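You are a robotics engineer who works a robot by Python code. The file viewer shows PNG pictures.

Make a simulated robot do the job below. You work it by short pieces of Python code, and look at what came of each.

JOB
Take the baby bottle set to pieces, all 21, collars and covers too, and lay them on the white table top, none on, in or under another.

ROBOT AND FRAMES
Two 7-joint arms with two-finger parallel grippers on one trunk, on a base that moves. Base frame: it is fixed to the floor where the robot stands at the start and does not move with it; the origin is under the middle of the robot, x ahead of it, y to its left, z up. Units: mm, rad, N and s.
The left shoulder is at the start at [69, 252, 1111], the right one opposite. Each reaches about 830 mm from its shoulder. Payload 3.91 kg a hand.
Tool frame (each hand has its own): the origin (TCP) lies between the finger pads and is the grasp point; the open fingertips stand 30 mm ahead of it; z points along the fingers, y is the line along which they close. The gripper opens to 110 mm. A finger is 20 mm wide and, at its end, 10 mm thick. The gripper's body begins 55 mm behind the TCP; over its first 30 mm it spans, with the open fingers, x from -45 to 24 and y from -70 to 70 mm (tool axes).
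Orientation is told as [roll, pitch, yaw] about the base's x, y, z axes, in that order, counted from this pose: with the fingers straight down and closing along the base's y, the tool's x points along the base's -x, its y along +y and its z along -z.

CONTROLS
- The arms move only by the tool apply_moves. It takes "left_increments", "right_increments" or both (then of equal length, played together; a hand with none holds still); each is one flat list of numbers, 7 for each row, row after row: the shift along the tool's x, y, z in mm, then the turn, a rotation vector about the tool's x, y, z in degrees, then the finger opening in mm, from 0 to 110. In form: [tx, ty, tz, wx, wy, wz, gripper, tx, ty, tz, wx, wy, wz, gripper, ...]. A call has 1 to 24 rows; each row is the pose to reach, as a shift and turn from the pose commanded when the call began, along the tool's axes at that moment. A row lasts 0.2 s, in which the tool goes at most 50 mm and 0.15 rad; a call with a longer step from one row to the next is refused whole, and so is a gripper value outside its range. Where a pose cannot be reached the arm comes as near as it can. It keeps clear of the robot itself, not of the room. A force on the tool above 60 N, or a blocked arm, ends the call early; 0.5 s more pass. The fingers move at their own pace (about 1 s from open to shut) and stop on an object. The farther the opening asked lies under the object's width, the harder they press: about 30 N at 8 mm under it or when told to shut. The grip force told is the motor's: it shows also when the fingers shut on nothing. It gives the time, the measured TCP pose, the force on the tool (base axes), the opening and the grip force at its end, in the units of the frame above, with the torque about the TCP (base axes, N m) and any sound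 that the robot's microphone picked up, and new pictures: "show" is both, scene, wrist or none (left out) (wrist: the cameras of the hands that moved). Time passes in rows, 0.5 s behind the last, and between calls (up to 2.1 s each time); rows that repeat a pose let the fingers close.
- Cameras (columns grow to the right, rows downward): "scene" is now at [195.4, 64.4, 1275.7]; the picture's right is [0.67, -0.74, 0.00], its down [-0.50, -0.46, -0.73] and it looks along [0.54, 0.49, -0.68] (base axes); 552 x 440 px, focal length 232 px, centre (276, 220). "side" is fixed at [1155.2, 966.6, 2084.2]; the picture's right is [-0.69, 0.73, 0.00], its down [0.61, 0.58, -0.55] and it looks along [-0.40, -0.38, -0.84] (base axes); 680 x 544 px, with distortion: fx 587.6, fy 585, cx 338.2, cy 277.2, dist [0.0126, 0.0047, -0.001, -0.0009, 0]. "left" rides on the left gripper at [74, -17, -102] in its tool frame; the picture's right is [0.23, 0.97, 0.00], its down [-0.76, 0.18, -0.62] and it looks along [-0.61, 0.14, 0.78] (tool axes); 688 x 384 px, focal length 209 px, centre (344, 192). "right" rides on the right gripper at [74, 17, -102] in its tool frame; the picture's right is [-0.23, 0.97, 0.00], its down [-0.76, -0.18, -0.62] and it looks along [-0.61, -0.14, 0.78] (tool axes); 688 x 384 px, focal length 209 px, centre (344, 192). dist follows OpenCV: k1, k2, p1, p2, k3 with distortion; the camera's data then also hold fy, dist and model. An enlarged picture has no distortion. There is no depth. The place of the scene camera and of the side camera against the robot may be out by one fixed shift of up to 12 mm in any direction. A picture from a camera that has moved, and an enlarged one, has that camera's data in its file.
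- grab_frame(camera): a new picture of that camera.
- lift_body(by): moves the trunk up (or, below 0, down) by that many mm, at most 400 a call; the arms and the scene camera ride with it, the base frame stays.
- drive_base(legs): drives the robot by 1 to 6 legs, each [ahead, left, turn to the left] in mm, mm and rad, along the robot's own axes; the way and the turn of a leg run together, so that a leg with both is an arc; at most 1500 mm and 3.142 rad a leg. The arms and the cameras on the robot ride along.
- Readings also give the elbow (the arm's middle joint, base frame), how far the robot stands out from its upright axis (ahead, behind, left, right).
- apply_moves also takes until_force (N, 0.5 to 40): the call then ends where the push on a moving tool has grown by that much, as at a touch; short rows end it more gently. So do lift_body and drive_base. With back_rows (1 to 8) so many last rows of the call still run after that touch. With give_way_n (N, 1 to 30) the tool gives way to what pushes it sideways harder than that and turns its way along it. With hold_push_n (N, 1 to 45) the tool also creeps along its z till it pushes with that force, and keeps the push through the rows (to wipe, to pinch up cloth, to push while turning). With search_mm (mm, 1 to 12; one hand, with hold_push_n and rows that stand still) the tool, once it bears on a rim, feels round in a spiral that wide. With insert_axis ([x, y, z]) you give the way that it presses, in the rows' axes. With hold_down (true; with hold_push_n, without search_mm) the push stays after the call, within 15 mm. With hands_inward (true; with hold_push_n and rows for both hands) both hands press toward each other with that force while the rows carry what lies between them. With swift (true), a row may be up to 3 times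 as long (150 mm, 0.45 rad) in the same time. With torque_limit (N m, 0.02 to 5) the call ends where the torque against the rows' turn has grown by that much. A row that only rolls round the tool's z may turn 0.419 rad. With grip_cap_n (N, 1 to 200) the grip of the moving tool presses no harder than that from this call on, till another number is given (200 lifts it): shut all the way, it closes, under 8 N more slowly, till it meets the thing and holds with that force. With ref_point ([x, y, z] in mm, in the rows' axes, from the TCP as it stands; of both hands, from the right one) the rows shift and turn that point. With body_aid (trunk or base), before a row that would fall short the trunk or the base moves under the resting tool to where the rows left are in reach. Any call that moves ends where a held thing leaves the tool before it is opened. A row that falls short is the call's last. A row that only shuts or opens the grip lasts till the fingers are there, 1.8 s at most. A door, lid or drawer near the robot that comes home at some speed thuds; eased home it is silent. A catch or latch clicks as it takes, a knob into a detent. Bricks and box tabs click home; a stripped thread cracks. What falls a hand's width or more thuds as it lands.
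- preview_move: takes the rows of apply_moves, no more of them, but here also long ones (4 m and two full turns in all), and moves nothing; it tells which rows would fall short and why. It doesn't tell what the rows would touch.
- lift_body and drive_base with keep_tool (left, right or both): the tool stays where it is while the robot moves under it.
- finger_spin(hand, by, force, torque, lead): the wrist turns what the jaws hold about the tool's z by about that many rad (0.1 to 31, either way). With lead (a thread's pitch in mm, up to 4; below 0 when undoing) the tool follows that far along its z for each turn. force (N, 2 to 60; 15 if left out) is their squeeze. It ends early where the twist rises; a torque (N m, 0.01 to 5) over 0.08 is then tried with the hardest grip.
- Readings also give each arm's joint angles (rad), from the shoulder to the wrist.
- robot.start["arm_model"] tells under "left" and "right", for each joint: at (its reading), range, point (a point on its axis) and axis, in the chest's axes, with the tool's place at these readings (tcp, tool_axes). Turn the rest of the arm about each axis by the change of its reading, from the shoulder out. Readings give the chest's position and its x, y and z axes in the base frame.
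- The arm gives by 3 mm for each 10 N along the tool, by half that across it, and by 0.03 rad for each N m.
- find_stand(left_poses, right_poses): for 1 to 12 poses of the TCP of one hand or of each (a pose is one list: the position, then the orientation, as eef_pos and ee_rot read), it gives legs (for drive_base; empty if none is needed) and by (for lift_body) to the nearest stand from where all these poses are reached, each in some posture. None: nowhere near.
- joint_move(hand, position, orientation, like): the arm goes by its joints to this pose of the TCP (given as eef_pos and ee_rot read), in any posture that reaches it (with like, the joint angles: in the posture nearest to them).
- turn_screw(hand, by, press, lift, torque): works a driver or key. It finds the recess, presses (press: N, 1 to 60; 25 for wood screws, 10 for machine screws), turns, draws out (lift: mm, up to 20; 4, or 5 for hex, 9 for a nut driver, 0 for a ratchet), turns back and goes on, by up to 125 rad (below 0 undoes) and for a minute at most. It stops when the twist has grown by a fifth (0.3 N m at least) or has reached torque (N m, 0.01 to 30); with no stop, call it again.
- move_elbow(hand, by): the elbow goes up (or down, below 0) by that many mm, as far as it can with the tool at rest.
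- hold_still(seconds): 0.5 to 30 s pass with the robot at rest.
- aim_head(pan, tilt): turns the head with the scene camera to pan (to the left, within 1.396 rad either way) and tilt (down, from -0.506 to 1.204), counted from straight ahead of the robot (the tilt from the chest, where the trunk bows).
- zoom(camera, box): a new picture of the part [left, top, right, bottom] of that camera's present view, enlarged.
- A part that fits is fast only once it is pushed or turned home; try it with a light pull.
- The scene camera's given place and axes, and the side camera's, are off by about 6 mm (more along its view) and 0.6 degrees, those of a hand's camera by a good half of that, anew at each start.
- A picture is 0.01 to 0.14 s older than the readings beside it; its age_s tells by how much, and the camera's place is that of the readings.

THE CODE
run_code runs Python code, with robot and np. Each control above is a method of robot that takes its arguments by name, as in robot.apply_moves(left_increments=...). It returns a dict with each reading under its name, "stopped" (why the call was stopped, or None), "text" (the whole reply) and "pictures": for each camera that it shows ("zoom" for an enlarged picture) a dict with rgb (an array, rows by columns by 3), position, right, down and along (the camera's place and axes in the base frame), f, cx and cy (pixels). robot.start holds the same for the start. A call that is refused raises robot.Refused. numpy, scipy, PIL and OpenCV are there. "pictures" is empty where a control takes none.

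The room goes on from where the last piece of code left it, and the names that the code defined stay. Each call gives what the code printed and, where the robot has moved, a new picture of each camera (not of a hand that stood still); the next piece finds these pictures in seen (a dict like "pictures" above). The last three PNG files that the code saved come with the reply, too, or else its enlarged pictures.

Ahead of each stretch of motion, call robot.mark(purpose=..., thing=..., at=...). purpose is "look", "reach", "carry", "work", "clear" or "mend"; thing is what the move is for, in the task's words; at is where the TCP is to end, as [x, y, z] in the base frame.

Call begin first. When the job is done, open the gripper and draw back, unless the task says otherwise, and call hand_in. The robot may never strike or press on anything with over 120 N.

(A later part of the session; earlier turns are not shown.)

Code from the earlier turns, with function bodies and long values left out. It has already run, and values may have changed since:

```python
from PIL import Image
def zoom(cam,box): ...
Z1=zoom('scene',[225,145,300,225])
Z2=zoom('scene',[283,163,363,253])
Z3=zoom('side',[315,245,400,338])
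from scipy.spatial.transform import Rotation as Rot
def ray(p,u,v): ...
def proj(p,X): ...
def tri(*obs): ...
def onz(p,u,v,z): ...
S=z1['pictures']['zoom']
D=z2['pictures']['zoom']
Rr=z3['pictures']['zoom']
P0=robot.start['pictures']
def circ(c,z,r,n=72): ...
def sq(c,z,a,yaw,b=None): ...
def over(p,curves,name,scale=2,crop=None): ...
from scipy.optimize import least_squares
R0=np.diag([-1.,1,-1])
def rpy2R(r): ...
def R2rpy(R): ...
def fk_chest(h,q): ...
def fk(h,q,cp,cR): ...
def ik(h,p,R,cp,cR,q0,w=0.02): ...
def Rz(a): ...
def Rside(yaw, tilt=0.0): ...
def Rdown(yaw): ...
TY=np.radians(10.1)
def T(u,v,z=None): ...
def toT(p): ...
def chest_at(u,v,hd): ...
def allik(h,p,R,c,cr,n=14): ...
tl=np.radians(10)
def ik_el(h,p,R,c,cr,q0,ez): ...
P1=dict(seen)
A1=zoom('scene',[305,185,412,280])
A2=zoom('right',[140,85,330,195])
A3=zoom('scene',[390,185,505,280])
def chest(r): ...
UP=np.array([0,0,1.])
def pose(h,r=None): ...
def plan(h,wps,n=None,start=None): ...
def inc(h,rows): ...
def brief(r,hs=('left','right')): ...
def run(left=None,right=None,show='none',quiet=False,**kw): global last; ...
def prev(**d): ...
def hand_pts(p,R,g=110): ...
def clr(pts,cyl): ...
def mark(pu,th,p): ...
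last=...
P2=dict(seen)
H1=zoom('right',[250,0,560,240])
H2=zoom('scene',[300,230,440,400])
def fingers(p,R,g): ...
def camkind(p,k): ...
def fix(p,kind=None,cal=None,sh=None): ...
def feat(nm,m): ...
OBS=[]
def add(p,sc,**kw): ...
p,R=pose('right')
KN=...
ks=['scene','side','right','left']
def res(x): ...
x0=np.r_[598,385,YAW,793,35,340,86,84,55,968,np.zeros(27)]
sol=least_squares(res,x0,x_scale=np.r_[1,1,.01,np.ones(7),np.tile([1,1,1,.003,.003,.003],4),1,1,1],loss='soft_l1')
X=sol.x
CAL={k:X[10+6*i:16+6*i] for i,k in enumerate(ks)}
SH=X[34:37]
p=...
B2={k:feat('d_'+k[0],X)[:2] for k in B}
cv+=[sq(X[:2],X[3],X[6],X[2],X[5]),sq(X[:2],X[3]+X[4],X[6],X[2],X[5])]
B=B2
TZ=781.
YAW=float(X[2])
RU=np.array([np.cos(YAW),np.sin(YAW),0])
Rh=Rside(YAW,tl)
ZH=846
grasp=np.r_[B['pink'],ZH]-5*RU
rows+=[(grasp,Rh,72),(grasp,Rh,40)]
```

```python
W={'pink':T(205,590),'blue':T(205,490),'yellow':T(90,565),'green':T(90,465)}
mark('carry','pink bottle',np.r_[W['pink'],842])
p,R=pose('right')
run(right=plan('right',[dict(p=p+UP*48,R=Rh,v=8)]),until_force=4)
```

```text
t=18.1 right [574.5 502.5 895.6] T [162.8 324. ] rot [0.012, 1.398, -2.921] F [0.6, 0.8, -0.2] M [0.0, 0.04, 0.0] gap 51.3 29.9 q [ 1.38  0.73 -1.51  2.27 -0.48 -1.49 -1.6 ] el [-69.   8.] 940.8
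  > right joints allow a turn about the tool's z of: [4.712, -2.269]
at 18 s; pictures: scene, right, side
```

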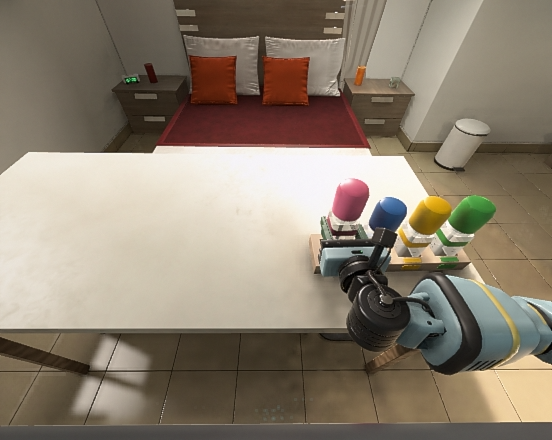

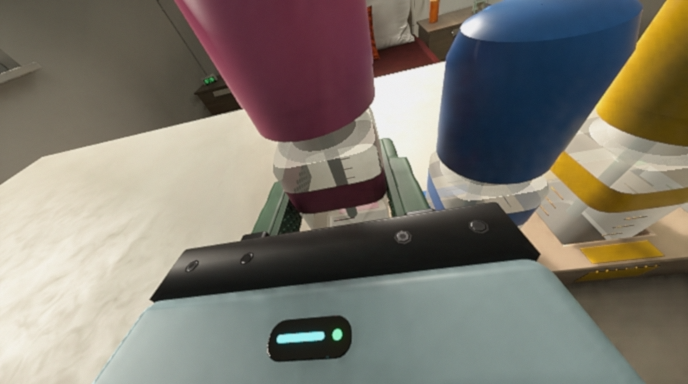

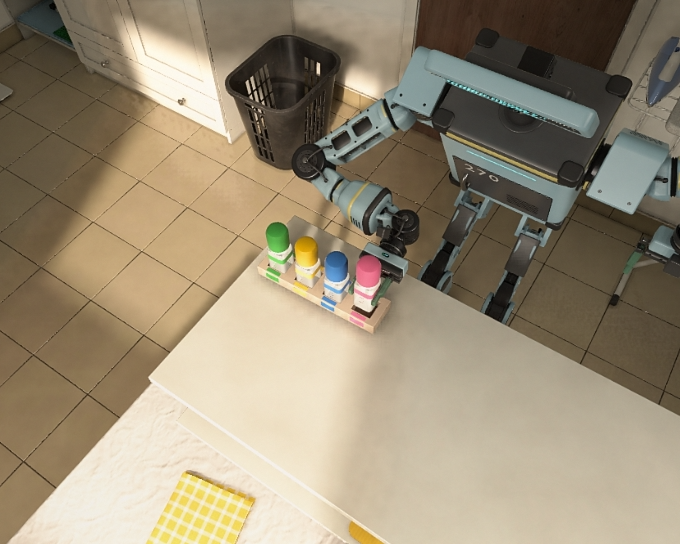

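```python
sc=fix(P1['scene']);sd=fix(P0['side'],'side')
for uv in [(512,328),(200,328),(0,328),(404,156),(27,152)]: print(toT(onz(sc,*uv,TZ)))
for uv in [(296,215),(149,377),(679,410)]: print(toT(onz(sd,*uv,TZ)))
print({k:toT(v) for k,v in B.items()},[toT(feat(k,X)) for k in ('r_nlt','r_flt')])
c,cr=chest(last);print(c)
YW=YAW+np.radians(20);Rw=Rside(YW,tl);WU=np.array([np.cos(YW),np.sin(YW),0])
for k in W:
  for ez in (880,950,1020):
    qq,e=ik_el('right',np.r_[W[k],842]-5*WU,Rw,c,cr,np.array(last['right_joint angles']),ez);pts=fk('right',qq,c,cr)[2]
    print(k,qq,round(e,1),'elbow',toT(pts[3]).round(),pts[3][2].round(),'fore',toT(pts[4]).round(),'wrist',toT(pts[5]).round())
```

```text
[ 2.66 -9.21]
[  6.02 601.68]
[  8.11 981.44]
[595.57 -18.3 ]
[ 603.53 1338.49]
[  3.75 -11.08]
[598.88 -14.  ]
[  -6.11 1058.04]
{'pink': array([166.43, 322.27]), 'blue': array([168.95, 237.63]), 'yellow': array([171.46, 153.  ]), 'green': array([173.98,  68.36])} [array([120.75, 367.68]), array([209.33, 370.32])]
[ 102.8  560.3 1120.4]
pink [ 1.3   0.08 -1.45  1.59 -0.55 -1.09 -1.72] 0.0 elbow [-32. 216.] 880.0 fore [  1. 312.] wrist [ 27. 519.]
pink [ 1.59  0.06 -1.78  1.59 -0.38 -1.23 -1.42] 0.0 elbow [ 19. 220.] 950.0 fore [ 39. 315.] wrist [ 27. 519.]
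pink [ 1.84 -0.03 -2.06  1.59 -0.21 -1.31 -1.13] 0.0 elbow [ 46. 247.] 1020.0 fore [ 59. 335.] wrist [ 27. 519.]
blue [ 1.26  0.37 -1.4   1.85 -0.53 -1.03 -1.74] 0.0 elbow [-50. 120.] 880.0 fore [-11. 214.] wrist [ 27. 419.]
blue [ 1.57  0.36 -1.75  1.85 -0.45 -1.18 -1.43] 0.0 elbow [  4. 120.] 950.0 fore [ 29. 214.] wrist [ 27. 419.]
blue [ 1.84  0.27 -2.07  1.85 -0.35 -1.29 -1.15] 0.0 elbow [ 41. 147.] 1020.0 fore [ 55. 233.] wrist [ 27. 419.]
yellow [ 1.33  0.15 -1.71  1.94 -0.6  -1.45 -1.65] 0.0 elbow [-33. 190.] 880.0 fore [-37. 292.] wrist [-88. 494.]
yellow [ 1.61  0.07 -1.97  1.94 -0.42 -1.61 -1.37] 0.0 elbow [ 19. 214.] 950.0 fore [  1. 309.] wrist [-88. 494.]
yellow [ 1.85 -0.06 -2.18  1.94 -0.21 -1.7  -1.09] 0.0 elbow [ 44. 256.] 1020.0 fore [ 19. 339.] wrist [-88. 494.]
green [ 1.24  0.47 -1.64  2.18 -0.67 -1.34 -1.67] 0.0 elbow [-68.  86.] 880.0 fore [-61. 187.] wrist [-88. 394.]
green [ 1.58  0.4  -1.98  2.18 -0.56 -1.54 -1.39] 0.0 elbow [ -0. 108.] 950.0 fore [-13. 203.] wrist [-88. 394.]
green [ 1.86  0.24 -2.25  2.18 -0.4  -1.68 -1.11] 0.0 elbow [ 42. 155.] 1020.0 fore [ 17. 236.] wrist [-88. 394.]
at 18 s; pictures: none, as the robot has not moved
```

```python
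YL=TY
Rl=Rdown(YL)
k='pink';wp=np.r_[W[k],852]-5*WU
mark('carry','pink bottle',wp-10*UP)
rr=plan('right',[dict(p=T(168,430,893),R=Rside(YAW+.08,tl),v=36,r=40),dict(p=wp+UP*10,R=Rw,v=40,r=10),dict(p=wp,v=15)],n=10)
ll=plan('left',[dict(p=np.r_[W[k],1020],R=Rl,g=80)],n=len(rr))
prev(left=ll,right=rr)
run(left=ll,right=rr)
run(right=plan('right',[dict(p=wp-UP*18,R=Rw,v=3)]),until_force=3)
```

```text
left hand would fall short: row 10 (row 10: joint 2 at its end (1 is at the shoulder); short by 37.0 mm and 0.0 rad; another posture of the arm reaches the last pose; with body_aid the robot looks for a place from which the rows are in reach)
t=21.0 left [ 540.7  792.2 1029.8] T [180.4 615.1] rot [0.0, -0.002, 0.179] F [0.2, 0.2, -0.2] M [0.01, 0.01, 0.02] gap 80.1 0.1 q [-0.85  2.56  1.58  1.66  1.77 -1.68  1.09] el [ 13. 870.] 1179.3
t=21.0 right [564.4 769.7 852.3] T [199.8 588.8] rot [-0.031, 1.399, -2.623] F [0.0, 0.3, -1.5] M [0.02, 0.01, 0.02] gap 51.3 30.0 q [ 1.44  0.08 -1.59  1.61 -0.47 -1.18 -1.59] el [ -5. 212.] 914.2
  > left hand out of reach, approached as far as the arm can: row 10 (row 10: joint 2 at its end (1 is at the shoulder); short by 37.0 mm and 0.0 rad)
  > left joints allow a turn about the tool's z of: [4.014, -1.92]
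  > right joints allow a turn about the tool's z of: [2.618, -2.269]
STOPPED: stopped in row 7 (right hand): the force on the tool changed by as much as was asked; the commanded pose now lies on the row's line, as far along as the tool got
t=23.1 right [565.7 766.8 836.9] T [200.5 585.7] rot [0.008, 1.395, -2.577] F [-0.3, 0.0, -0.2] M [0.03, -0.03, -0.01] gap 51.3 29.9 q [ 1.42  0.09 -1.61  1.58 -0.49 -1.14 -1.57] el [ -6. 213.] 908.9
  > right joints allow a turn about the tool's z of: [2.618, -2.269]
  > stopped in row 7 (right hand): the force on the tool changed by as much as was asked; the commanded pose now lies on the row's line, as far along as the tool got
at 23 s; pictures: scene, right, left, side
```

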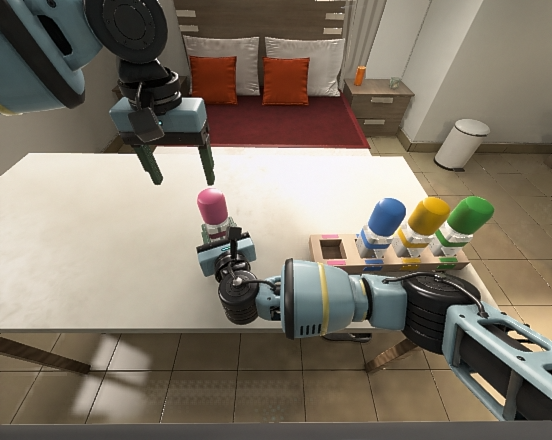

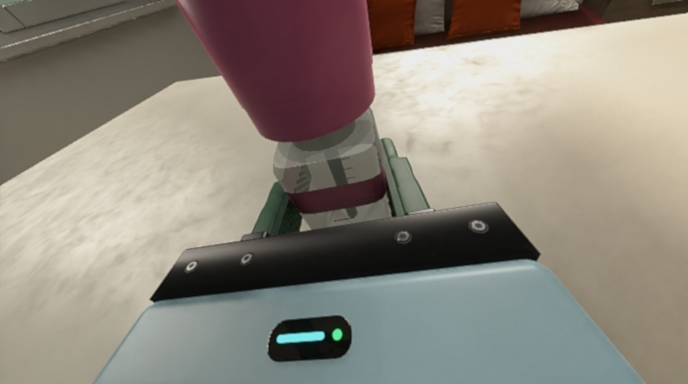

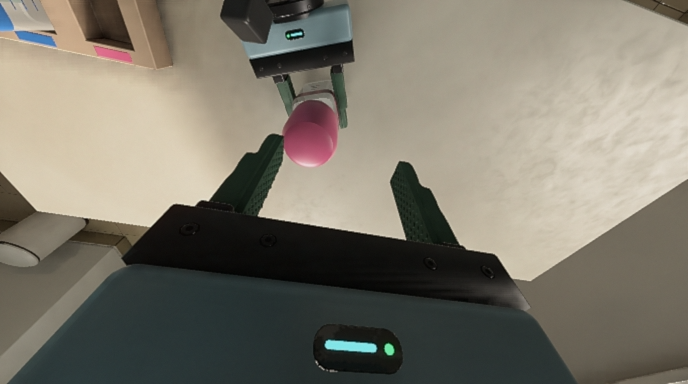

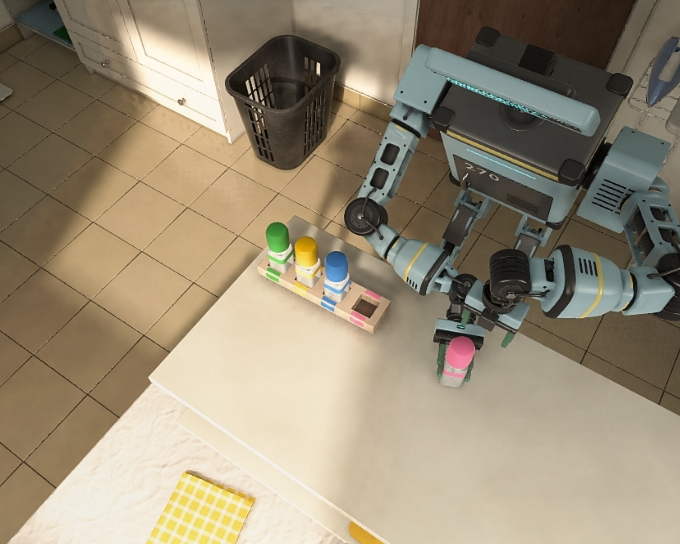

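```python
P3=dict(seen)
L1=camkind(zoom('left',[255,40,385,180]),'left');S1=camkind(zoom('scene',[175,175,265,270]),'scene')
pr,Rr_=pose('right');cb=(pr+5*WU)[:2];print(cb)
cv=[circ(cb,886,27.5),circ(cb,935,27.5),[[*cb,946]],sq(cb,781,52,YW)]
over(fix(L1),cv,'a.png');over(fix(S1),cv,'b.png')
c,cr=chest(last);q0=np.array(last['left_joint angles'])
tg=np.r_[cb,1010]
for ez in (1100,1180):
    q1,e=ik_el('left',tg,Rl,c,cr,np.array([2.3,.4,-1.6,1.6,1.8,-1.6,1.1]),ez);print(q1,e)
    for s in np.linspace(0,1,9):
        p,R,pts=fk('left',q0+s*(q1-q0),c,cr);print('  ',round(s,2),toT(p).round(),p[2].round(),R[:,2],'el',toT(pts[3]).round(),pts[3][2].round())
```

```text
[569.95 769.43]
[ 2.    0.43 -1.2   1.53  1.48 -1.91  1.07] 1.045081686937469e-08
   0.0 [181. 616.] 1028.0 [-0. -0. -1.] el [ 14. 872.] 1178.0
   0.12 [196. 796.] 1087.0 [ 0.06  0.21 -0.98] el [-66. 945.] 1236.0
   0.25 [146. 952.] 1112.0 [ 0.04  0.24 -0.97] el [-158. 1003.] 1236.0
   0.38 [  82. 1044.] 1070.0 [ 0.04  0.11 -0.99] el [-227. 1038.] 1181.0
   0.5 [  62. 1050.] 986.0 [ 0.06 -0.12 -0.99] el [-242. 1047.] 1096.0
   0.62 [ 99. 975.] 917.0 [ 0.05 -0.32 -0.95] el [-198. 1027.] 1020.0
   0.75 [161. 847.] 906.0 [-0.01 -0.4  -0.92] el [-112.  980.] 989.0
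   0.88 [201. 706.] 948.0 [-0.07 -0.29 -0.95] el [-20. 911.] 1018.0
   1.0 [205. 588.] 1010.0 [-0.  0. -1.] el [ 40. 829.] 1100.0
[ 2.3   0.48 -1.64  1.53  1.77 -1.62  1.06] 2.9547467837914168e-09
   0.0 [181. 616.] 1028.0 [-0. -0. -1.] el [ 14. 872.] 1178.0
   0.12 [196. 795.] 1086.0 [ 0.06  0.2  -0.98] el [-69. 944.] 1243.0
   0.25 [146. 950.] 1108.0 [ 0.07  0.19 -0.98] el [-165. 1002.] 1244.0
   0.38 [  89. 1033.] 1060.0 [ 0.1   0.02 -0.99] el [-232. 1038.] 1186.0
   0.5 [  82. 1022.] 977.0 [ 0.15 -0.22 -0.96] el [-240. 1047.] 1101.0
   0.62 [128. 927.] 921.0 [ 0.13 -0.44 -0.89] el [-185. 1027.] 1035.0
   0.75 [181. 790.] 924.0 [ 0.03 -0.5  -0.86] el [-93. 982.] 1024.0
   0.88 [203. 663.] 964.0 [-0.06 -0.35 -0.93] el [-10. 917.] 1078.0
   1.0 [205. 588.] 1010.0 [-0.  0. -1.] el [ 29. 840.] 1180.0
at 23 s; pictures: a.png, b.png
```

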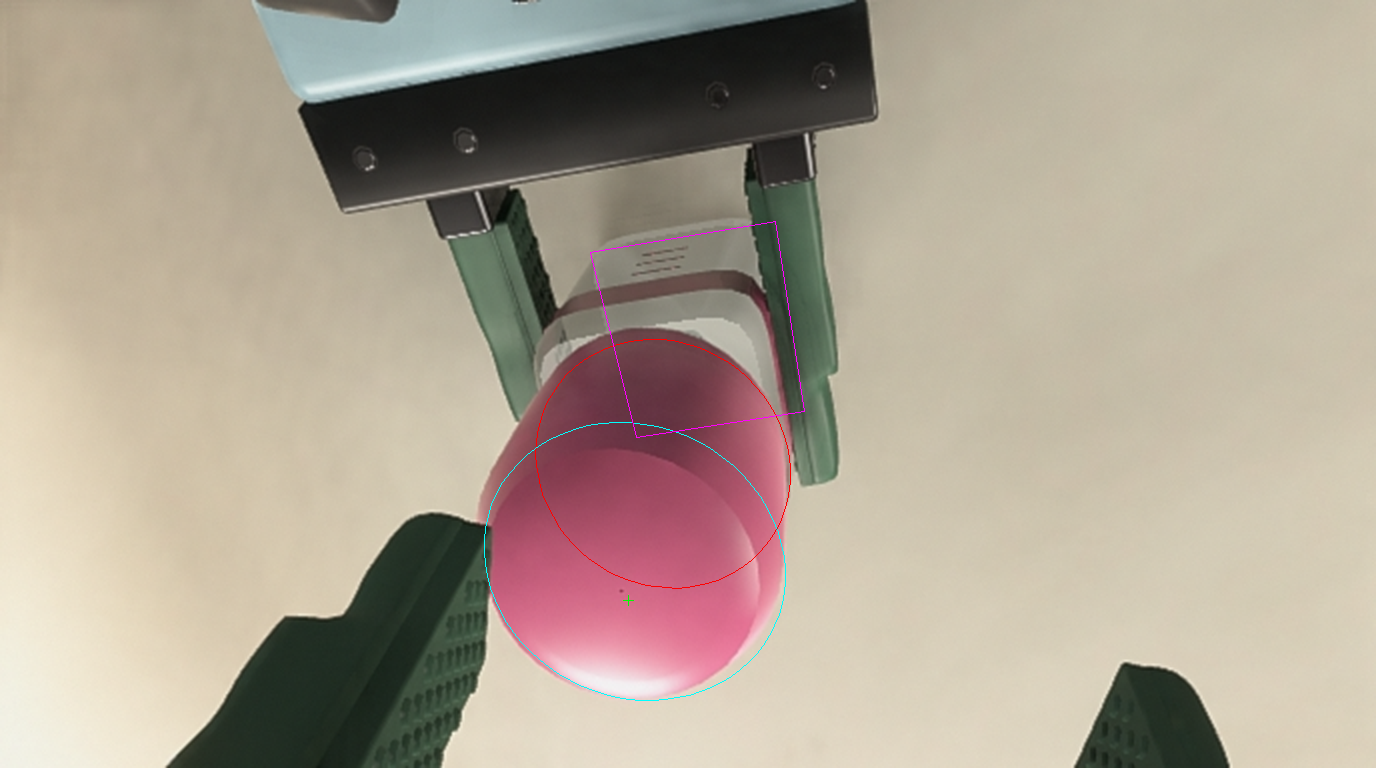

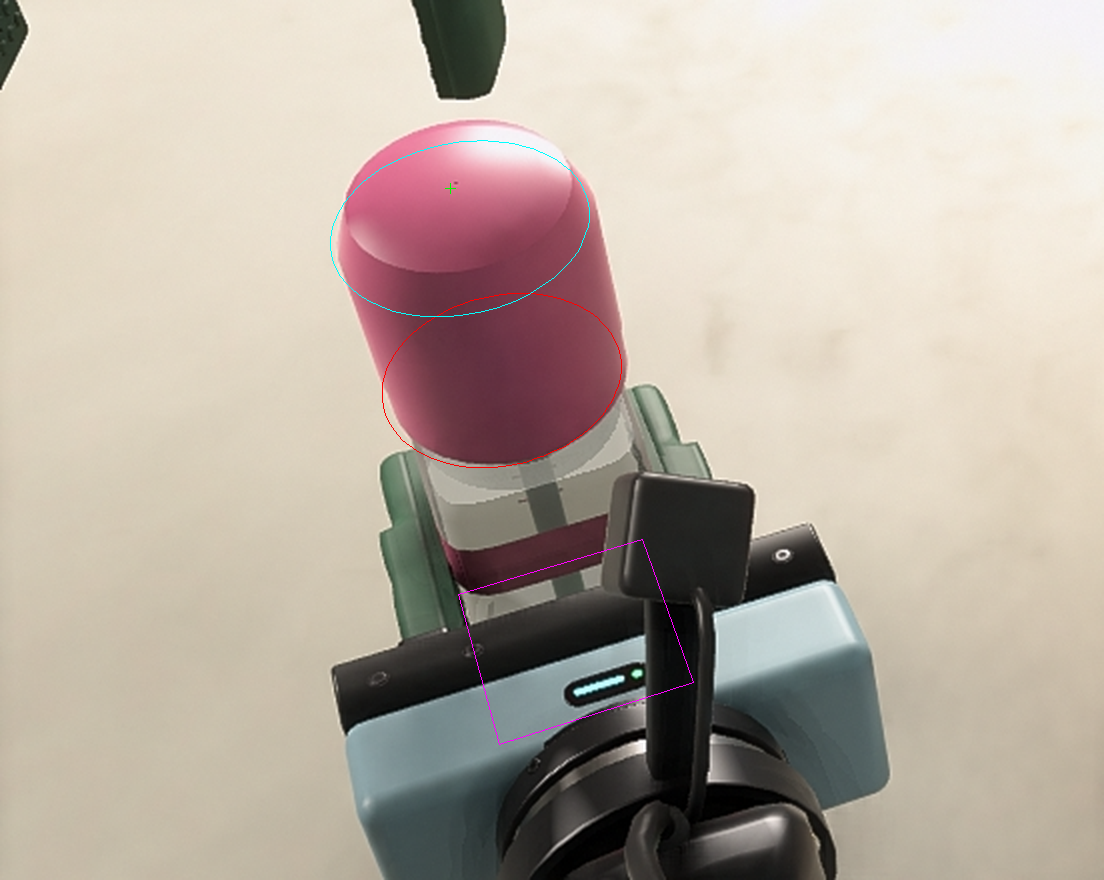

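```python
print(tri((fix(L1),621/2,590/2),(fix(S1),455/2,183/2)))
cb=tri((fix(L1),621/2,590/2),(fix(S1),455/2,183/2))[0][:2]
def Rtilt(yaw,tau):
    # tau>0: fingers lean along +yaw direction (wrist and camera go back)
    return Rz(yaw)@Rot.from_euler('y',-tau).as_matrix()@R0
Rc=Rtilt(TY-np.radians(45),np.radians(20))
gc=np.r_[cb,924]
rows=plan('left',[dict(p=gc+UP*62-Rc[:,2]*12,R=Rc,g=78,v=30),dict(p=gc,v=25)])
print(len(rows),[int(clr(hand_pts(p,R,g),[(cb,28,946)])) for p,R,g in rows])
prev(left=rows+plan('left',[dict(p=gc+UP*70)],start=(gc,Rc)))
qa,e=ik('left',gc+UP*75,Rc,c,cr,q0);print(qa,e)
def segd(p,a,b):
    t=np.clip((p-a)@(b-a)/((b-a)@(b-a)),0,1);return np.linalg.norm(p-a-t*(b-a))
for (u,v,z) in [(200,1015,900),(130,1015,900),(130,1015,940),(60,1015,900)]:
  for yw in (-45,0):
    E=T(u,v,z);RE=Rtilt(TY+np.radians(yw),np.radians(20))
    for ez in (1000,1080):
        q1,e=ik_el('left',E,RE,c,cr,np.array([1.8,.9,-1.4,1.5,1.5,-1.2,.6]),ez)
        ps=[fk('left',qa+s*(q1-qa),c,cr)[0] for s in np.linspace(0,1,21)]
        print((u,v,z,yw,ez),q1,round(e,1),'dev',round(max(segd(p,ps[0],ps[-1]) for p in ps)),'minz',round(min(p[2] for p in ps)))
```

```text
(array([567.1 , 767.14, 949.81]), [0.7, 0.7])
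10 [50, 45, 40, 36, 31, 25, 18, 11, 11, 11]
every row is in reach
Traceback (most recent call last):
  File "code22", line 12, in <module>
    qa,e=ik('left',gc+UP*75,Rc,c,cr,q0);print(qa,e)
    ^^^^
ValueError: too many values to unpack (expected 2)
at 23 s; pictures: scene, side
```

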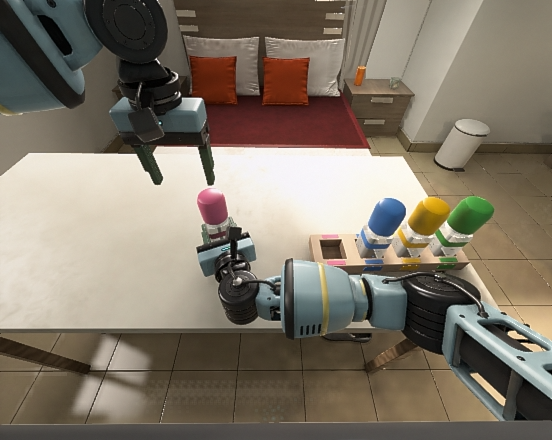

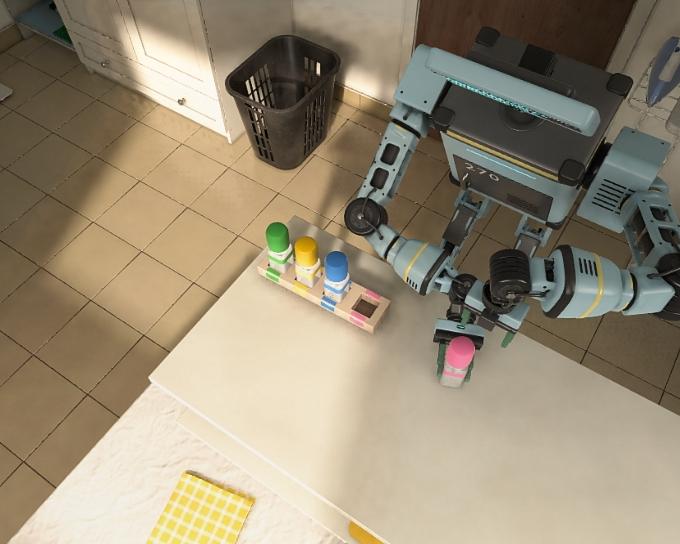

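```python
print(onz(fix(L1),621/2,590/2,947),onz(fix(S1),455/2,183/2,947))
cb=np.array([568.8,768.2]);gc=np.r_[cb,924]
qa,e,_=ik('left',gc+UP*75,Rc,c,cr,q0);print(qa,e)
def segd(p,a,b):
    t=np.clip((p-a)@(b-a)/((b-a)@(b-a)),0,1);return np.linalg.norm(p-a-t*(b-a))
for (u,v,z) in [(200,1015,900),(130,1015,900),(130,1015,940),(60,1015,900)]:
  for yw in (-45,0):
    E=T(u,v,z);RE=Rtilt(TY+np.radians(yw),np.radians(20))
    for ez in (1000,1080):
        q1,e=ik_el('left',E,RE,c,cr,np.array([1.8,.9,-1.4,1.5,1.5,-1.2,.6]),ez)
        ps=[fk('left',qa+s*(q1-qa),c,cr)[0] for s in np.linspace(0,1,21)]
        print((u,v,z,yw,ez),q1,round(e,1),'dev',round(max(segd(p,ps[0],ps[-1]) for p in ps)),'minz',round(min(p[2] for p in ps)))
```

```text
[568.   767.61 947.  ] [570.62 768.51 947.  ]
[-0.67  2.5   1.25  1.81  1.74 -1.1   0.35] 0.01992710716288513
(200, 1015, 900, -45, 1000) [ 1.21  1.05 -0.29  1.27  1.3  -1.66 -0.85] 0.0 dev 218 minz 900
(200, 1015, 900, -45, 1080) [ 1.72  1.27 -1.19  1.27  1.72 -1.34 -0.84] 0.0 dev 203 minz 899
(200, 1015, 900, 0, 1000) [ 1.09  1.11 -0.29  1.51  1.13 -1.52  0.07] 0.0 dev 195 minz 900
(200, 1015, 900, 0, 1080) [ 1.63  1.33 -1.13  1.51  1.42 -1.23  0.16] 0.0 dev 194 minz 900
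(130, 1015, 900, -45, 1000) [ 0.76  1.18  0.05  1.55  1.43 -1.62 -0.77] 0.0 dev 175 minz 900
(130, 1015, 900, -45, 1080) [ 1.03  1.46 -0.52  1.55  1.71 -1.32 -0.77] 0.0 dev 161 minz 900
(130, 1015, 900, 0, 1000) [ 0.59  1.2   0.14  1.76  1.2  -1.51  0.13] 0.0 dev 154 minz 900
(130, 1015, 900, 0, 1080) [ 0.53  1.47 -0.05  1.76  1.4  -1.23  0.21] 0.0 dev 128 minz 900
(130, 1015, 940, -45, 1000) [ 0.87  1.15  0.08  1.56  1.4  -1.76 -0.75] 0.0 dev 163 minz 940
(130, 1015, 940, -45, 1080) [ 1.04  1.44 -0.4   1.56  1.69 -1.45 -0.74] 0.0 dev 146 minz 940
(130, 1015, 940, 0, 1000) [ 0.7   1.18  0.17  1.77  1.2  -1.65  0.12] 0.0 dev 144 minz 940
(130, 1015, 940, 0, 1080) [ 0.6   1.46  0.01  1.77  1.42 -1.36  0.2 ] 0.0 dev 120 minz 940
(60, 1015, 900, -45, 1000) [ 2.97  1.81 -2.38  1.78  1.64 -1.41 -0.75] 0.1 dev 273 minz 900
(60, 1015, 900, -45, 1080) [ 2.64  1.75 -2.14  1.77  1.71 -1.32 -0.76] 0.0 dev 246 minz 900
(60, 1015, 900, 0, 1000) [ 2.97  1.89 -2.36  1.97  1.31 -1.39  0.17] 0.1 dev 282 minz 900
(60, 1015, 900, 0, 1080) [ 2.51  1.8  -2.03  1.97  1.4  -1.23  0.21] 0.0 dev 239 minz 900
at 23 s; pictures: none, as the robot has not moved
```

```python
mark('reach','pink cover',gc)
rows=plan('left',[dict(p=gc+UP*62-Rc[:,2]*12,R=Rc,g=78,v=30),dict(p=gc,v=25)])
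rows+=[(gc,Rc,78),(gc,Rc,44)]
run(left=rows);brief(last,('right',))
```

```text
t=26.1 left [569.2 769.3 923.5] T [204.4 587.6] rot [-0.002, -0.344, -0.609] F [-0.6, -1.2, 0.5] M [-0.04, 0.03, -0.04] gap 54.9 30.0 q [-0.93  2.48  1.36  1.82  1.52 -1.1   0.39] el [  7. 897.] 1144.5
  > left joints allow a turn about the tool's z of: [3.316, -2.618]
t=26.1 right [565.8 767.  837. ] T [200.7 585.9] rot [0.014, 1.395, -2.568] F [1.1, 1.1, 1.0] M [-0.07, 0.04, 0.02] gap 51.3 29.9 q [ 1.43  0.09 -1.61  1.58 -0.48 -1.15 -1.57] el [-10. 214.] 909.3
  > left joints allow a turn about the tool's z of: [3.316, -2.618]
at 26 s; pictures: scene, left, side
```

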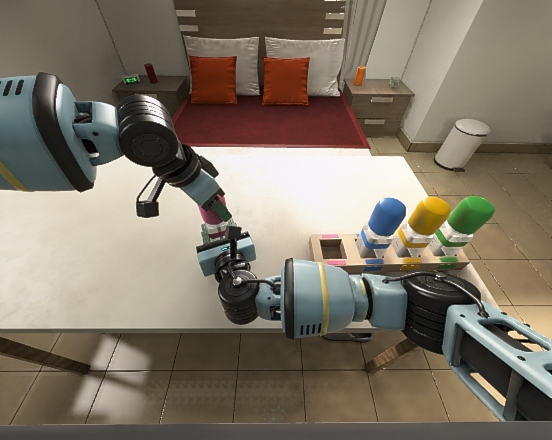

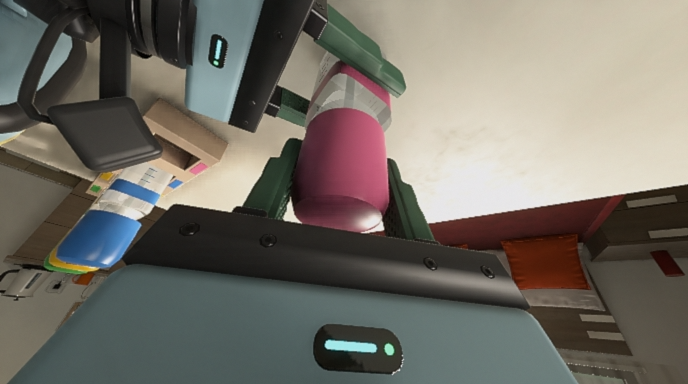

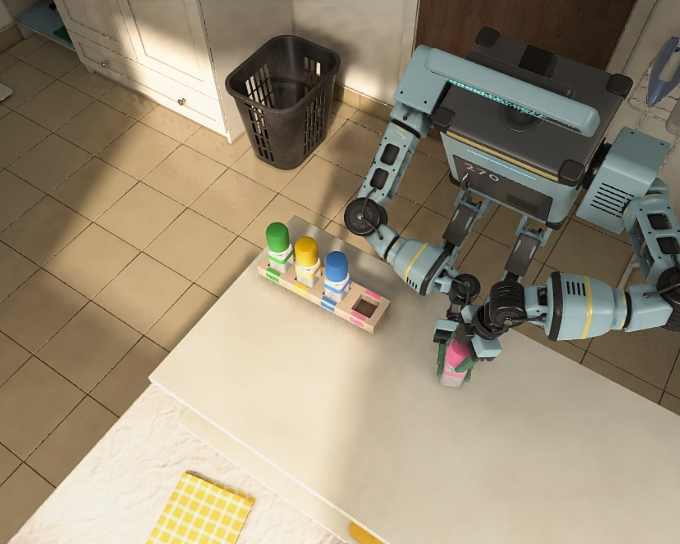

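```python
p,R=pose('left')
mark('work','pink cover',p+UP*72)
run(left=plan('left',[dict(p=p+UP*72,R=Rc,v=6)]),until_force=28);brief(last,('right',))
g=robot.grab_frame(camera='right')['pictures']['right'];Image.fromarray(g['rgb']).resize((1376,768),Image.LANCZOS).save('a.png')
```

```text
t=29.4 left [568.3 769.8 995.5] T [203.6 588.2] rot [0.006, -0.349, -0.611] F [0.0, 0.0, -0.2] M [0.01, 0.0, 0.02] gap 54.9 29.5 q [-0.81  2.47  1.42  1.81  1.64 -1.21  0.36] el [ -0. 896.] 1180.1
  > left joints allow a turn about the tool's z of: [3.316, -2.618]
  > heard: pop
t=29.4 right [565.6 766.8 837. ] T [200.4 585.7] rot [0.009, 1.396, -2.574] F [0.8, 0.5, 0.0] M [0.05, -0.04, -0.01] gap 51.3 30.2 q [ 1.43  0.09 -1.61  1.58 -0.49 -1.15 -1.57] el [-10. 213.] 911.4
  > left joints allow a turn about the tool's z of: [3.316, -2.618]
  > heard: pop
at 29 s; pictures: scene, left, side, a.png
```

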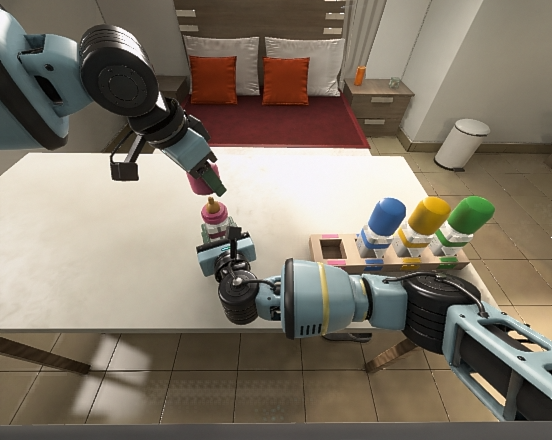

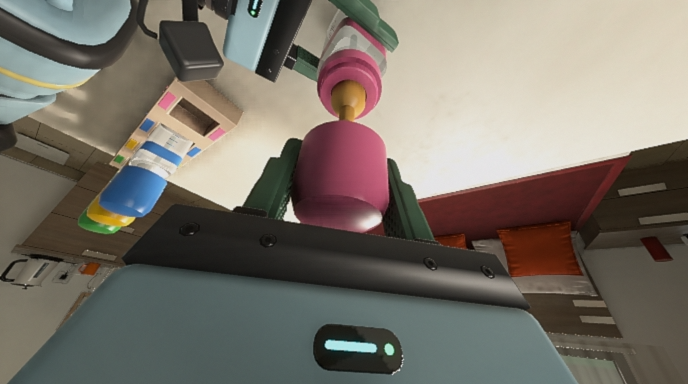

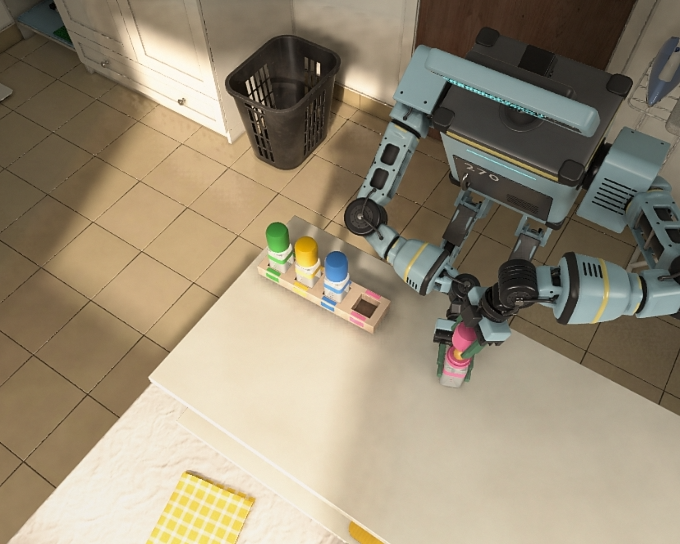

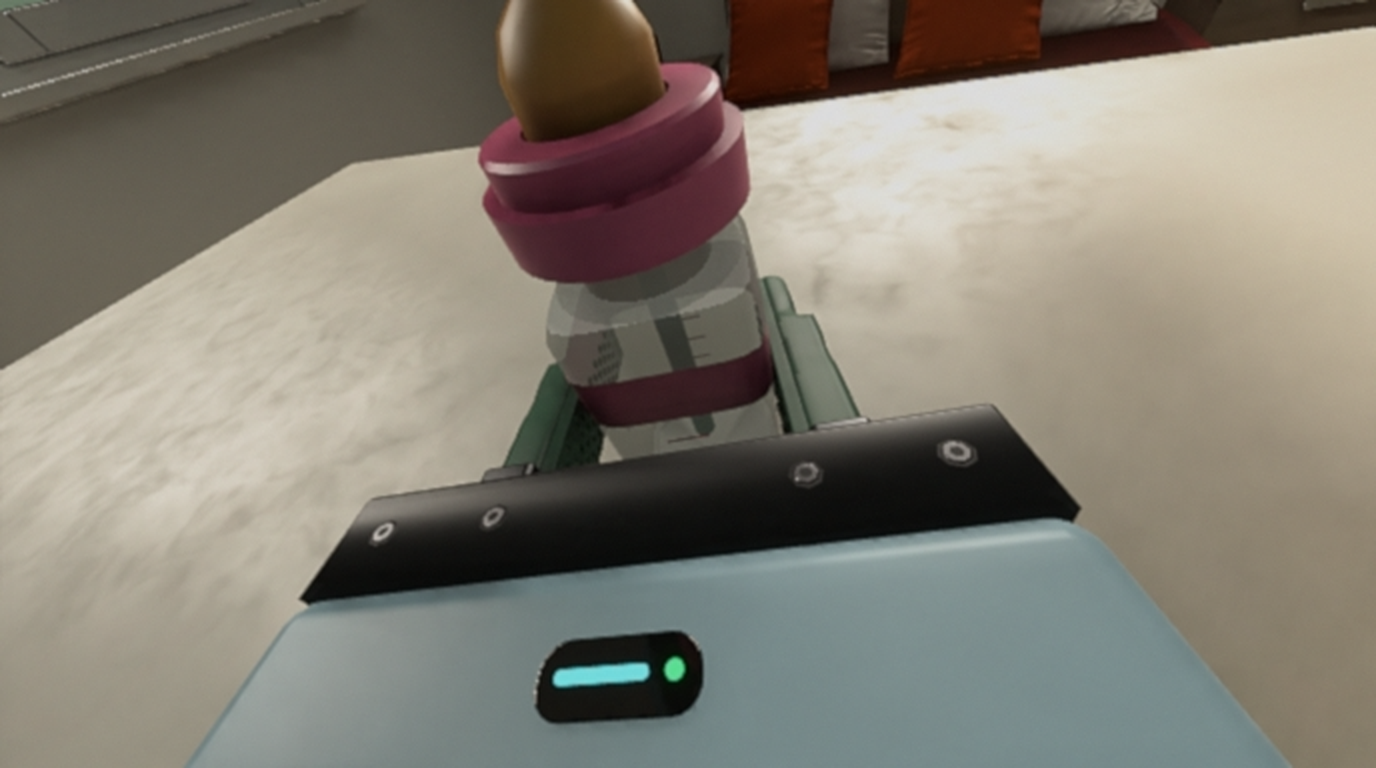

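```python
GR=camkind(g,'right');P4=dict(seen)
L2=camkind(zoom('left',[290,10,410,135]),'left');S2=camkind(zoom('scene',[185,185,250,250]),'scene')
dst=T(160,1015,818);RE=Rtilt(TY,np.radians(20));E=dst+UP*70
c,cr=chest(last);qa=np.array(last['left_joint angles'])
q1,e=ik_el('left',E,RE,c,cr,np.array([.8,1.15,0,1.7,1.2,-1.5,.1]),1010);print(q1,e)
ps=[fk('left',qa+s*(q1-qa),c,cr)[0] for s in np.linspace(0,1,11)];print([(toT(p).round().tolist(),round(p[2])) for p in ps])
mark('carry','pink cover',dst)
last=robot.joint_move(hand='left',position=[float(x) for x in E],orientation=[float(x) for x in R2rpy(RE)],like=[float(x) for x in q1])
brief(last,('left',))
```

```text
[ 0.82  1.22 -0.14  1.66  1.2  -1.44  0.13] 6.908394964635833e-08
[([204.0, 588.0], 996), ([232.0, 683.0], 1021), ([240.0, 778.0], 1047), ([231.0, 868.0], 1067), ([208.0, 947.0], 1074), ([179.0, 1010.0], 1065), ([152.0, 1054.0], 1040), ([134.0, 1076.0], 1003), ([129.0, 1076.0], 961), ([138.0, 1055.0], 920), ([160.0, 1015.0], 888)]
t=33.9 left [ 451.9 1181.7  889. ] T [ 161.2 1014.1] rot [0.003, -0.35, 0.178] F [-0.1, 0.2, -0.8] M [0.01, 0.01, 0.02] gap 54.9 29.9 q [ 0.82  1.21 -0.13  1.66  1.19 -1.45  0.13] el [-210. 1021.] 1010.1
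at 34 s; pictures: scene, left, side, 040_zoom.png, 041_zoom.png
```

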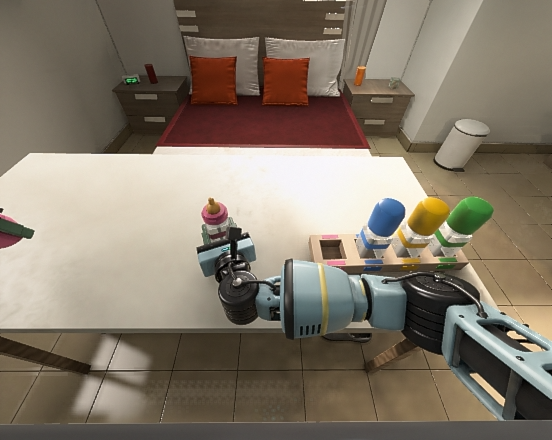

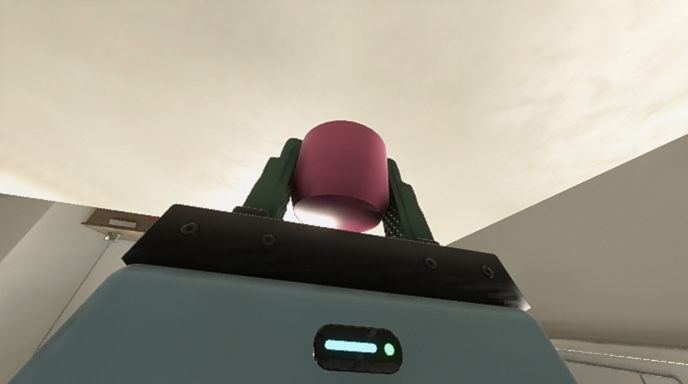

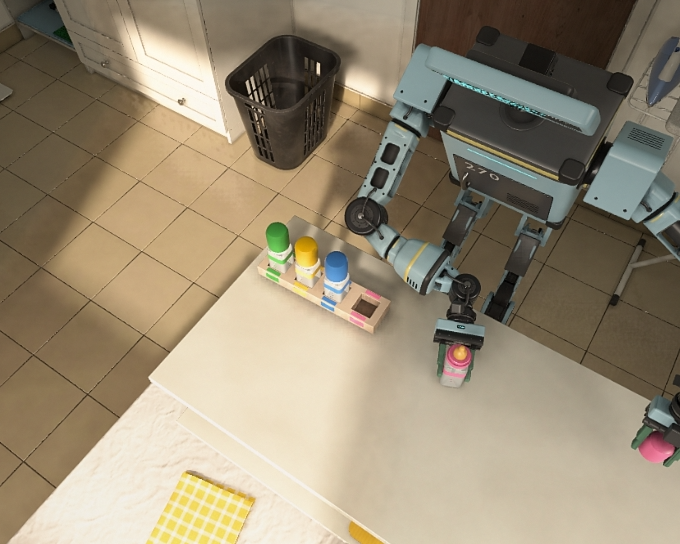

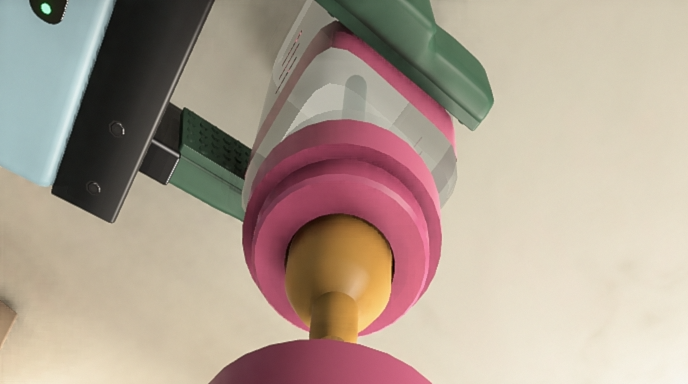

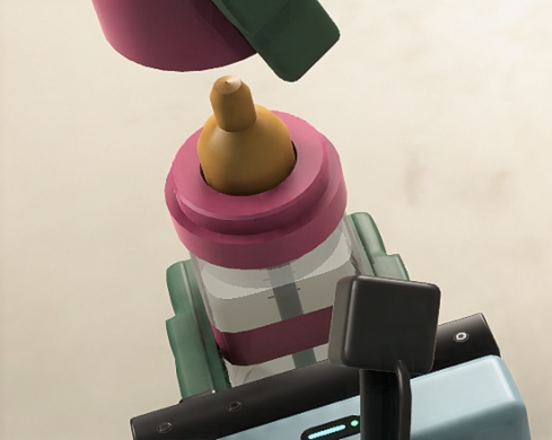

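```python
run(left=plan('left',[dict(p=dst+UP*20,R=RE,v=28,r=0),dict(p=dst+UP*7,v=13)]),quiet=True)
run(left=plan('left',[dict(p=dst-UP*8,R=RE,v=3)]),until_force=2.5)
cv=[circ(cb,887,25.5),circ(cb,901,25.5),circ(cb,911,22.5),circ(cb,911,14.5),[[*cb,942]]]
over(fix(GR),cv,'a.png');over(fix(L2),cv,'b.png');over(fix(S2),cv,'c.png')
```

```text
STOPPED: stopped in row 5 (left hand): the force on the tool changed by as much as was asked; the commanded pose now lies on the row's line, as far along as the tool got
t=36.8 left [ 450.2 1182.6  811.3] T [ 159.7 1015.3] rot [0.0, -0.348, 0.177] F [-0.1, -0.3, -0.1] M [-0.01, 0.0, -0.01] gap 54.9 29.7 q [ 0.71  1.13 -0.16  1.59  1.11 -1.3   0.09] el [-213. 1015.] 980.5
  > left joints allow a turn about the tool's z of: [3.142, -4.712]
  > stopped in row 5 (left hand): the force on the tool changed by as much as was asked; the commanded pose now lies on the row's line, as far along as the tool got
at 37 s; pictures: scene, left, side, a.png, b.png, c.png
```

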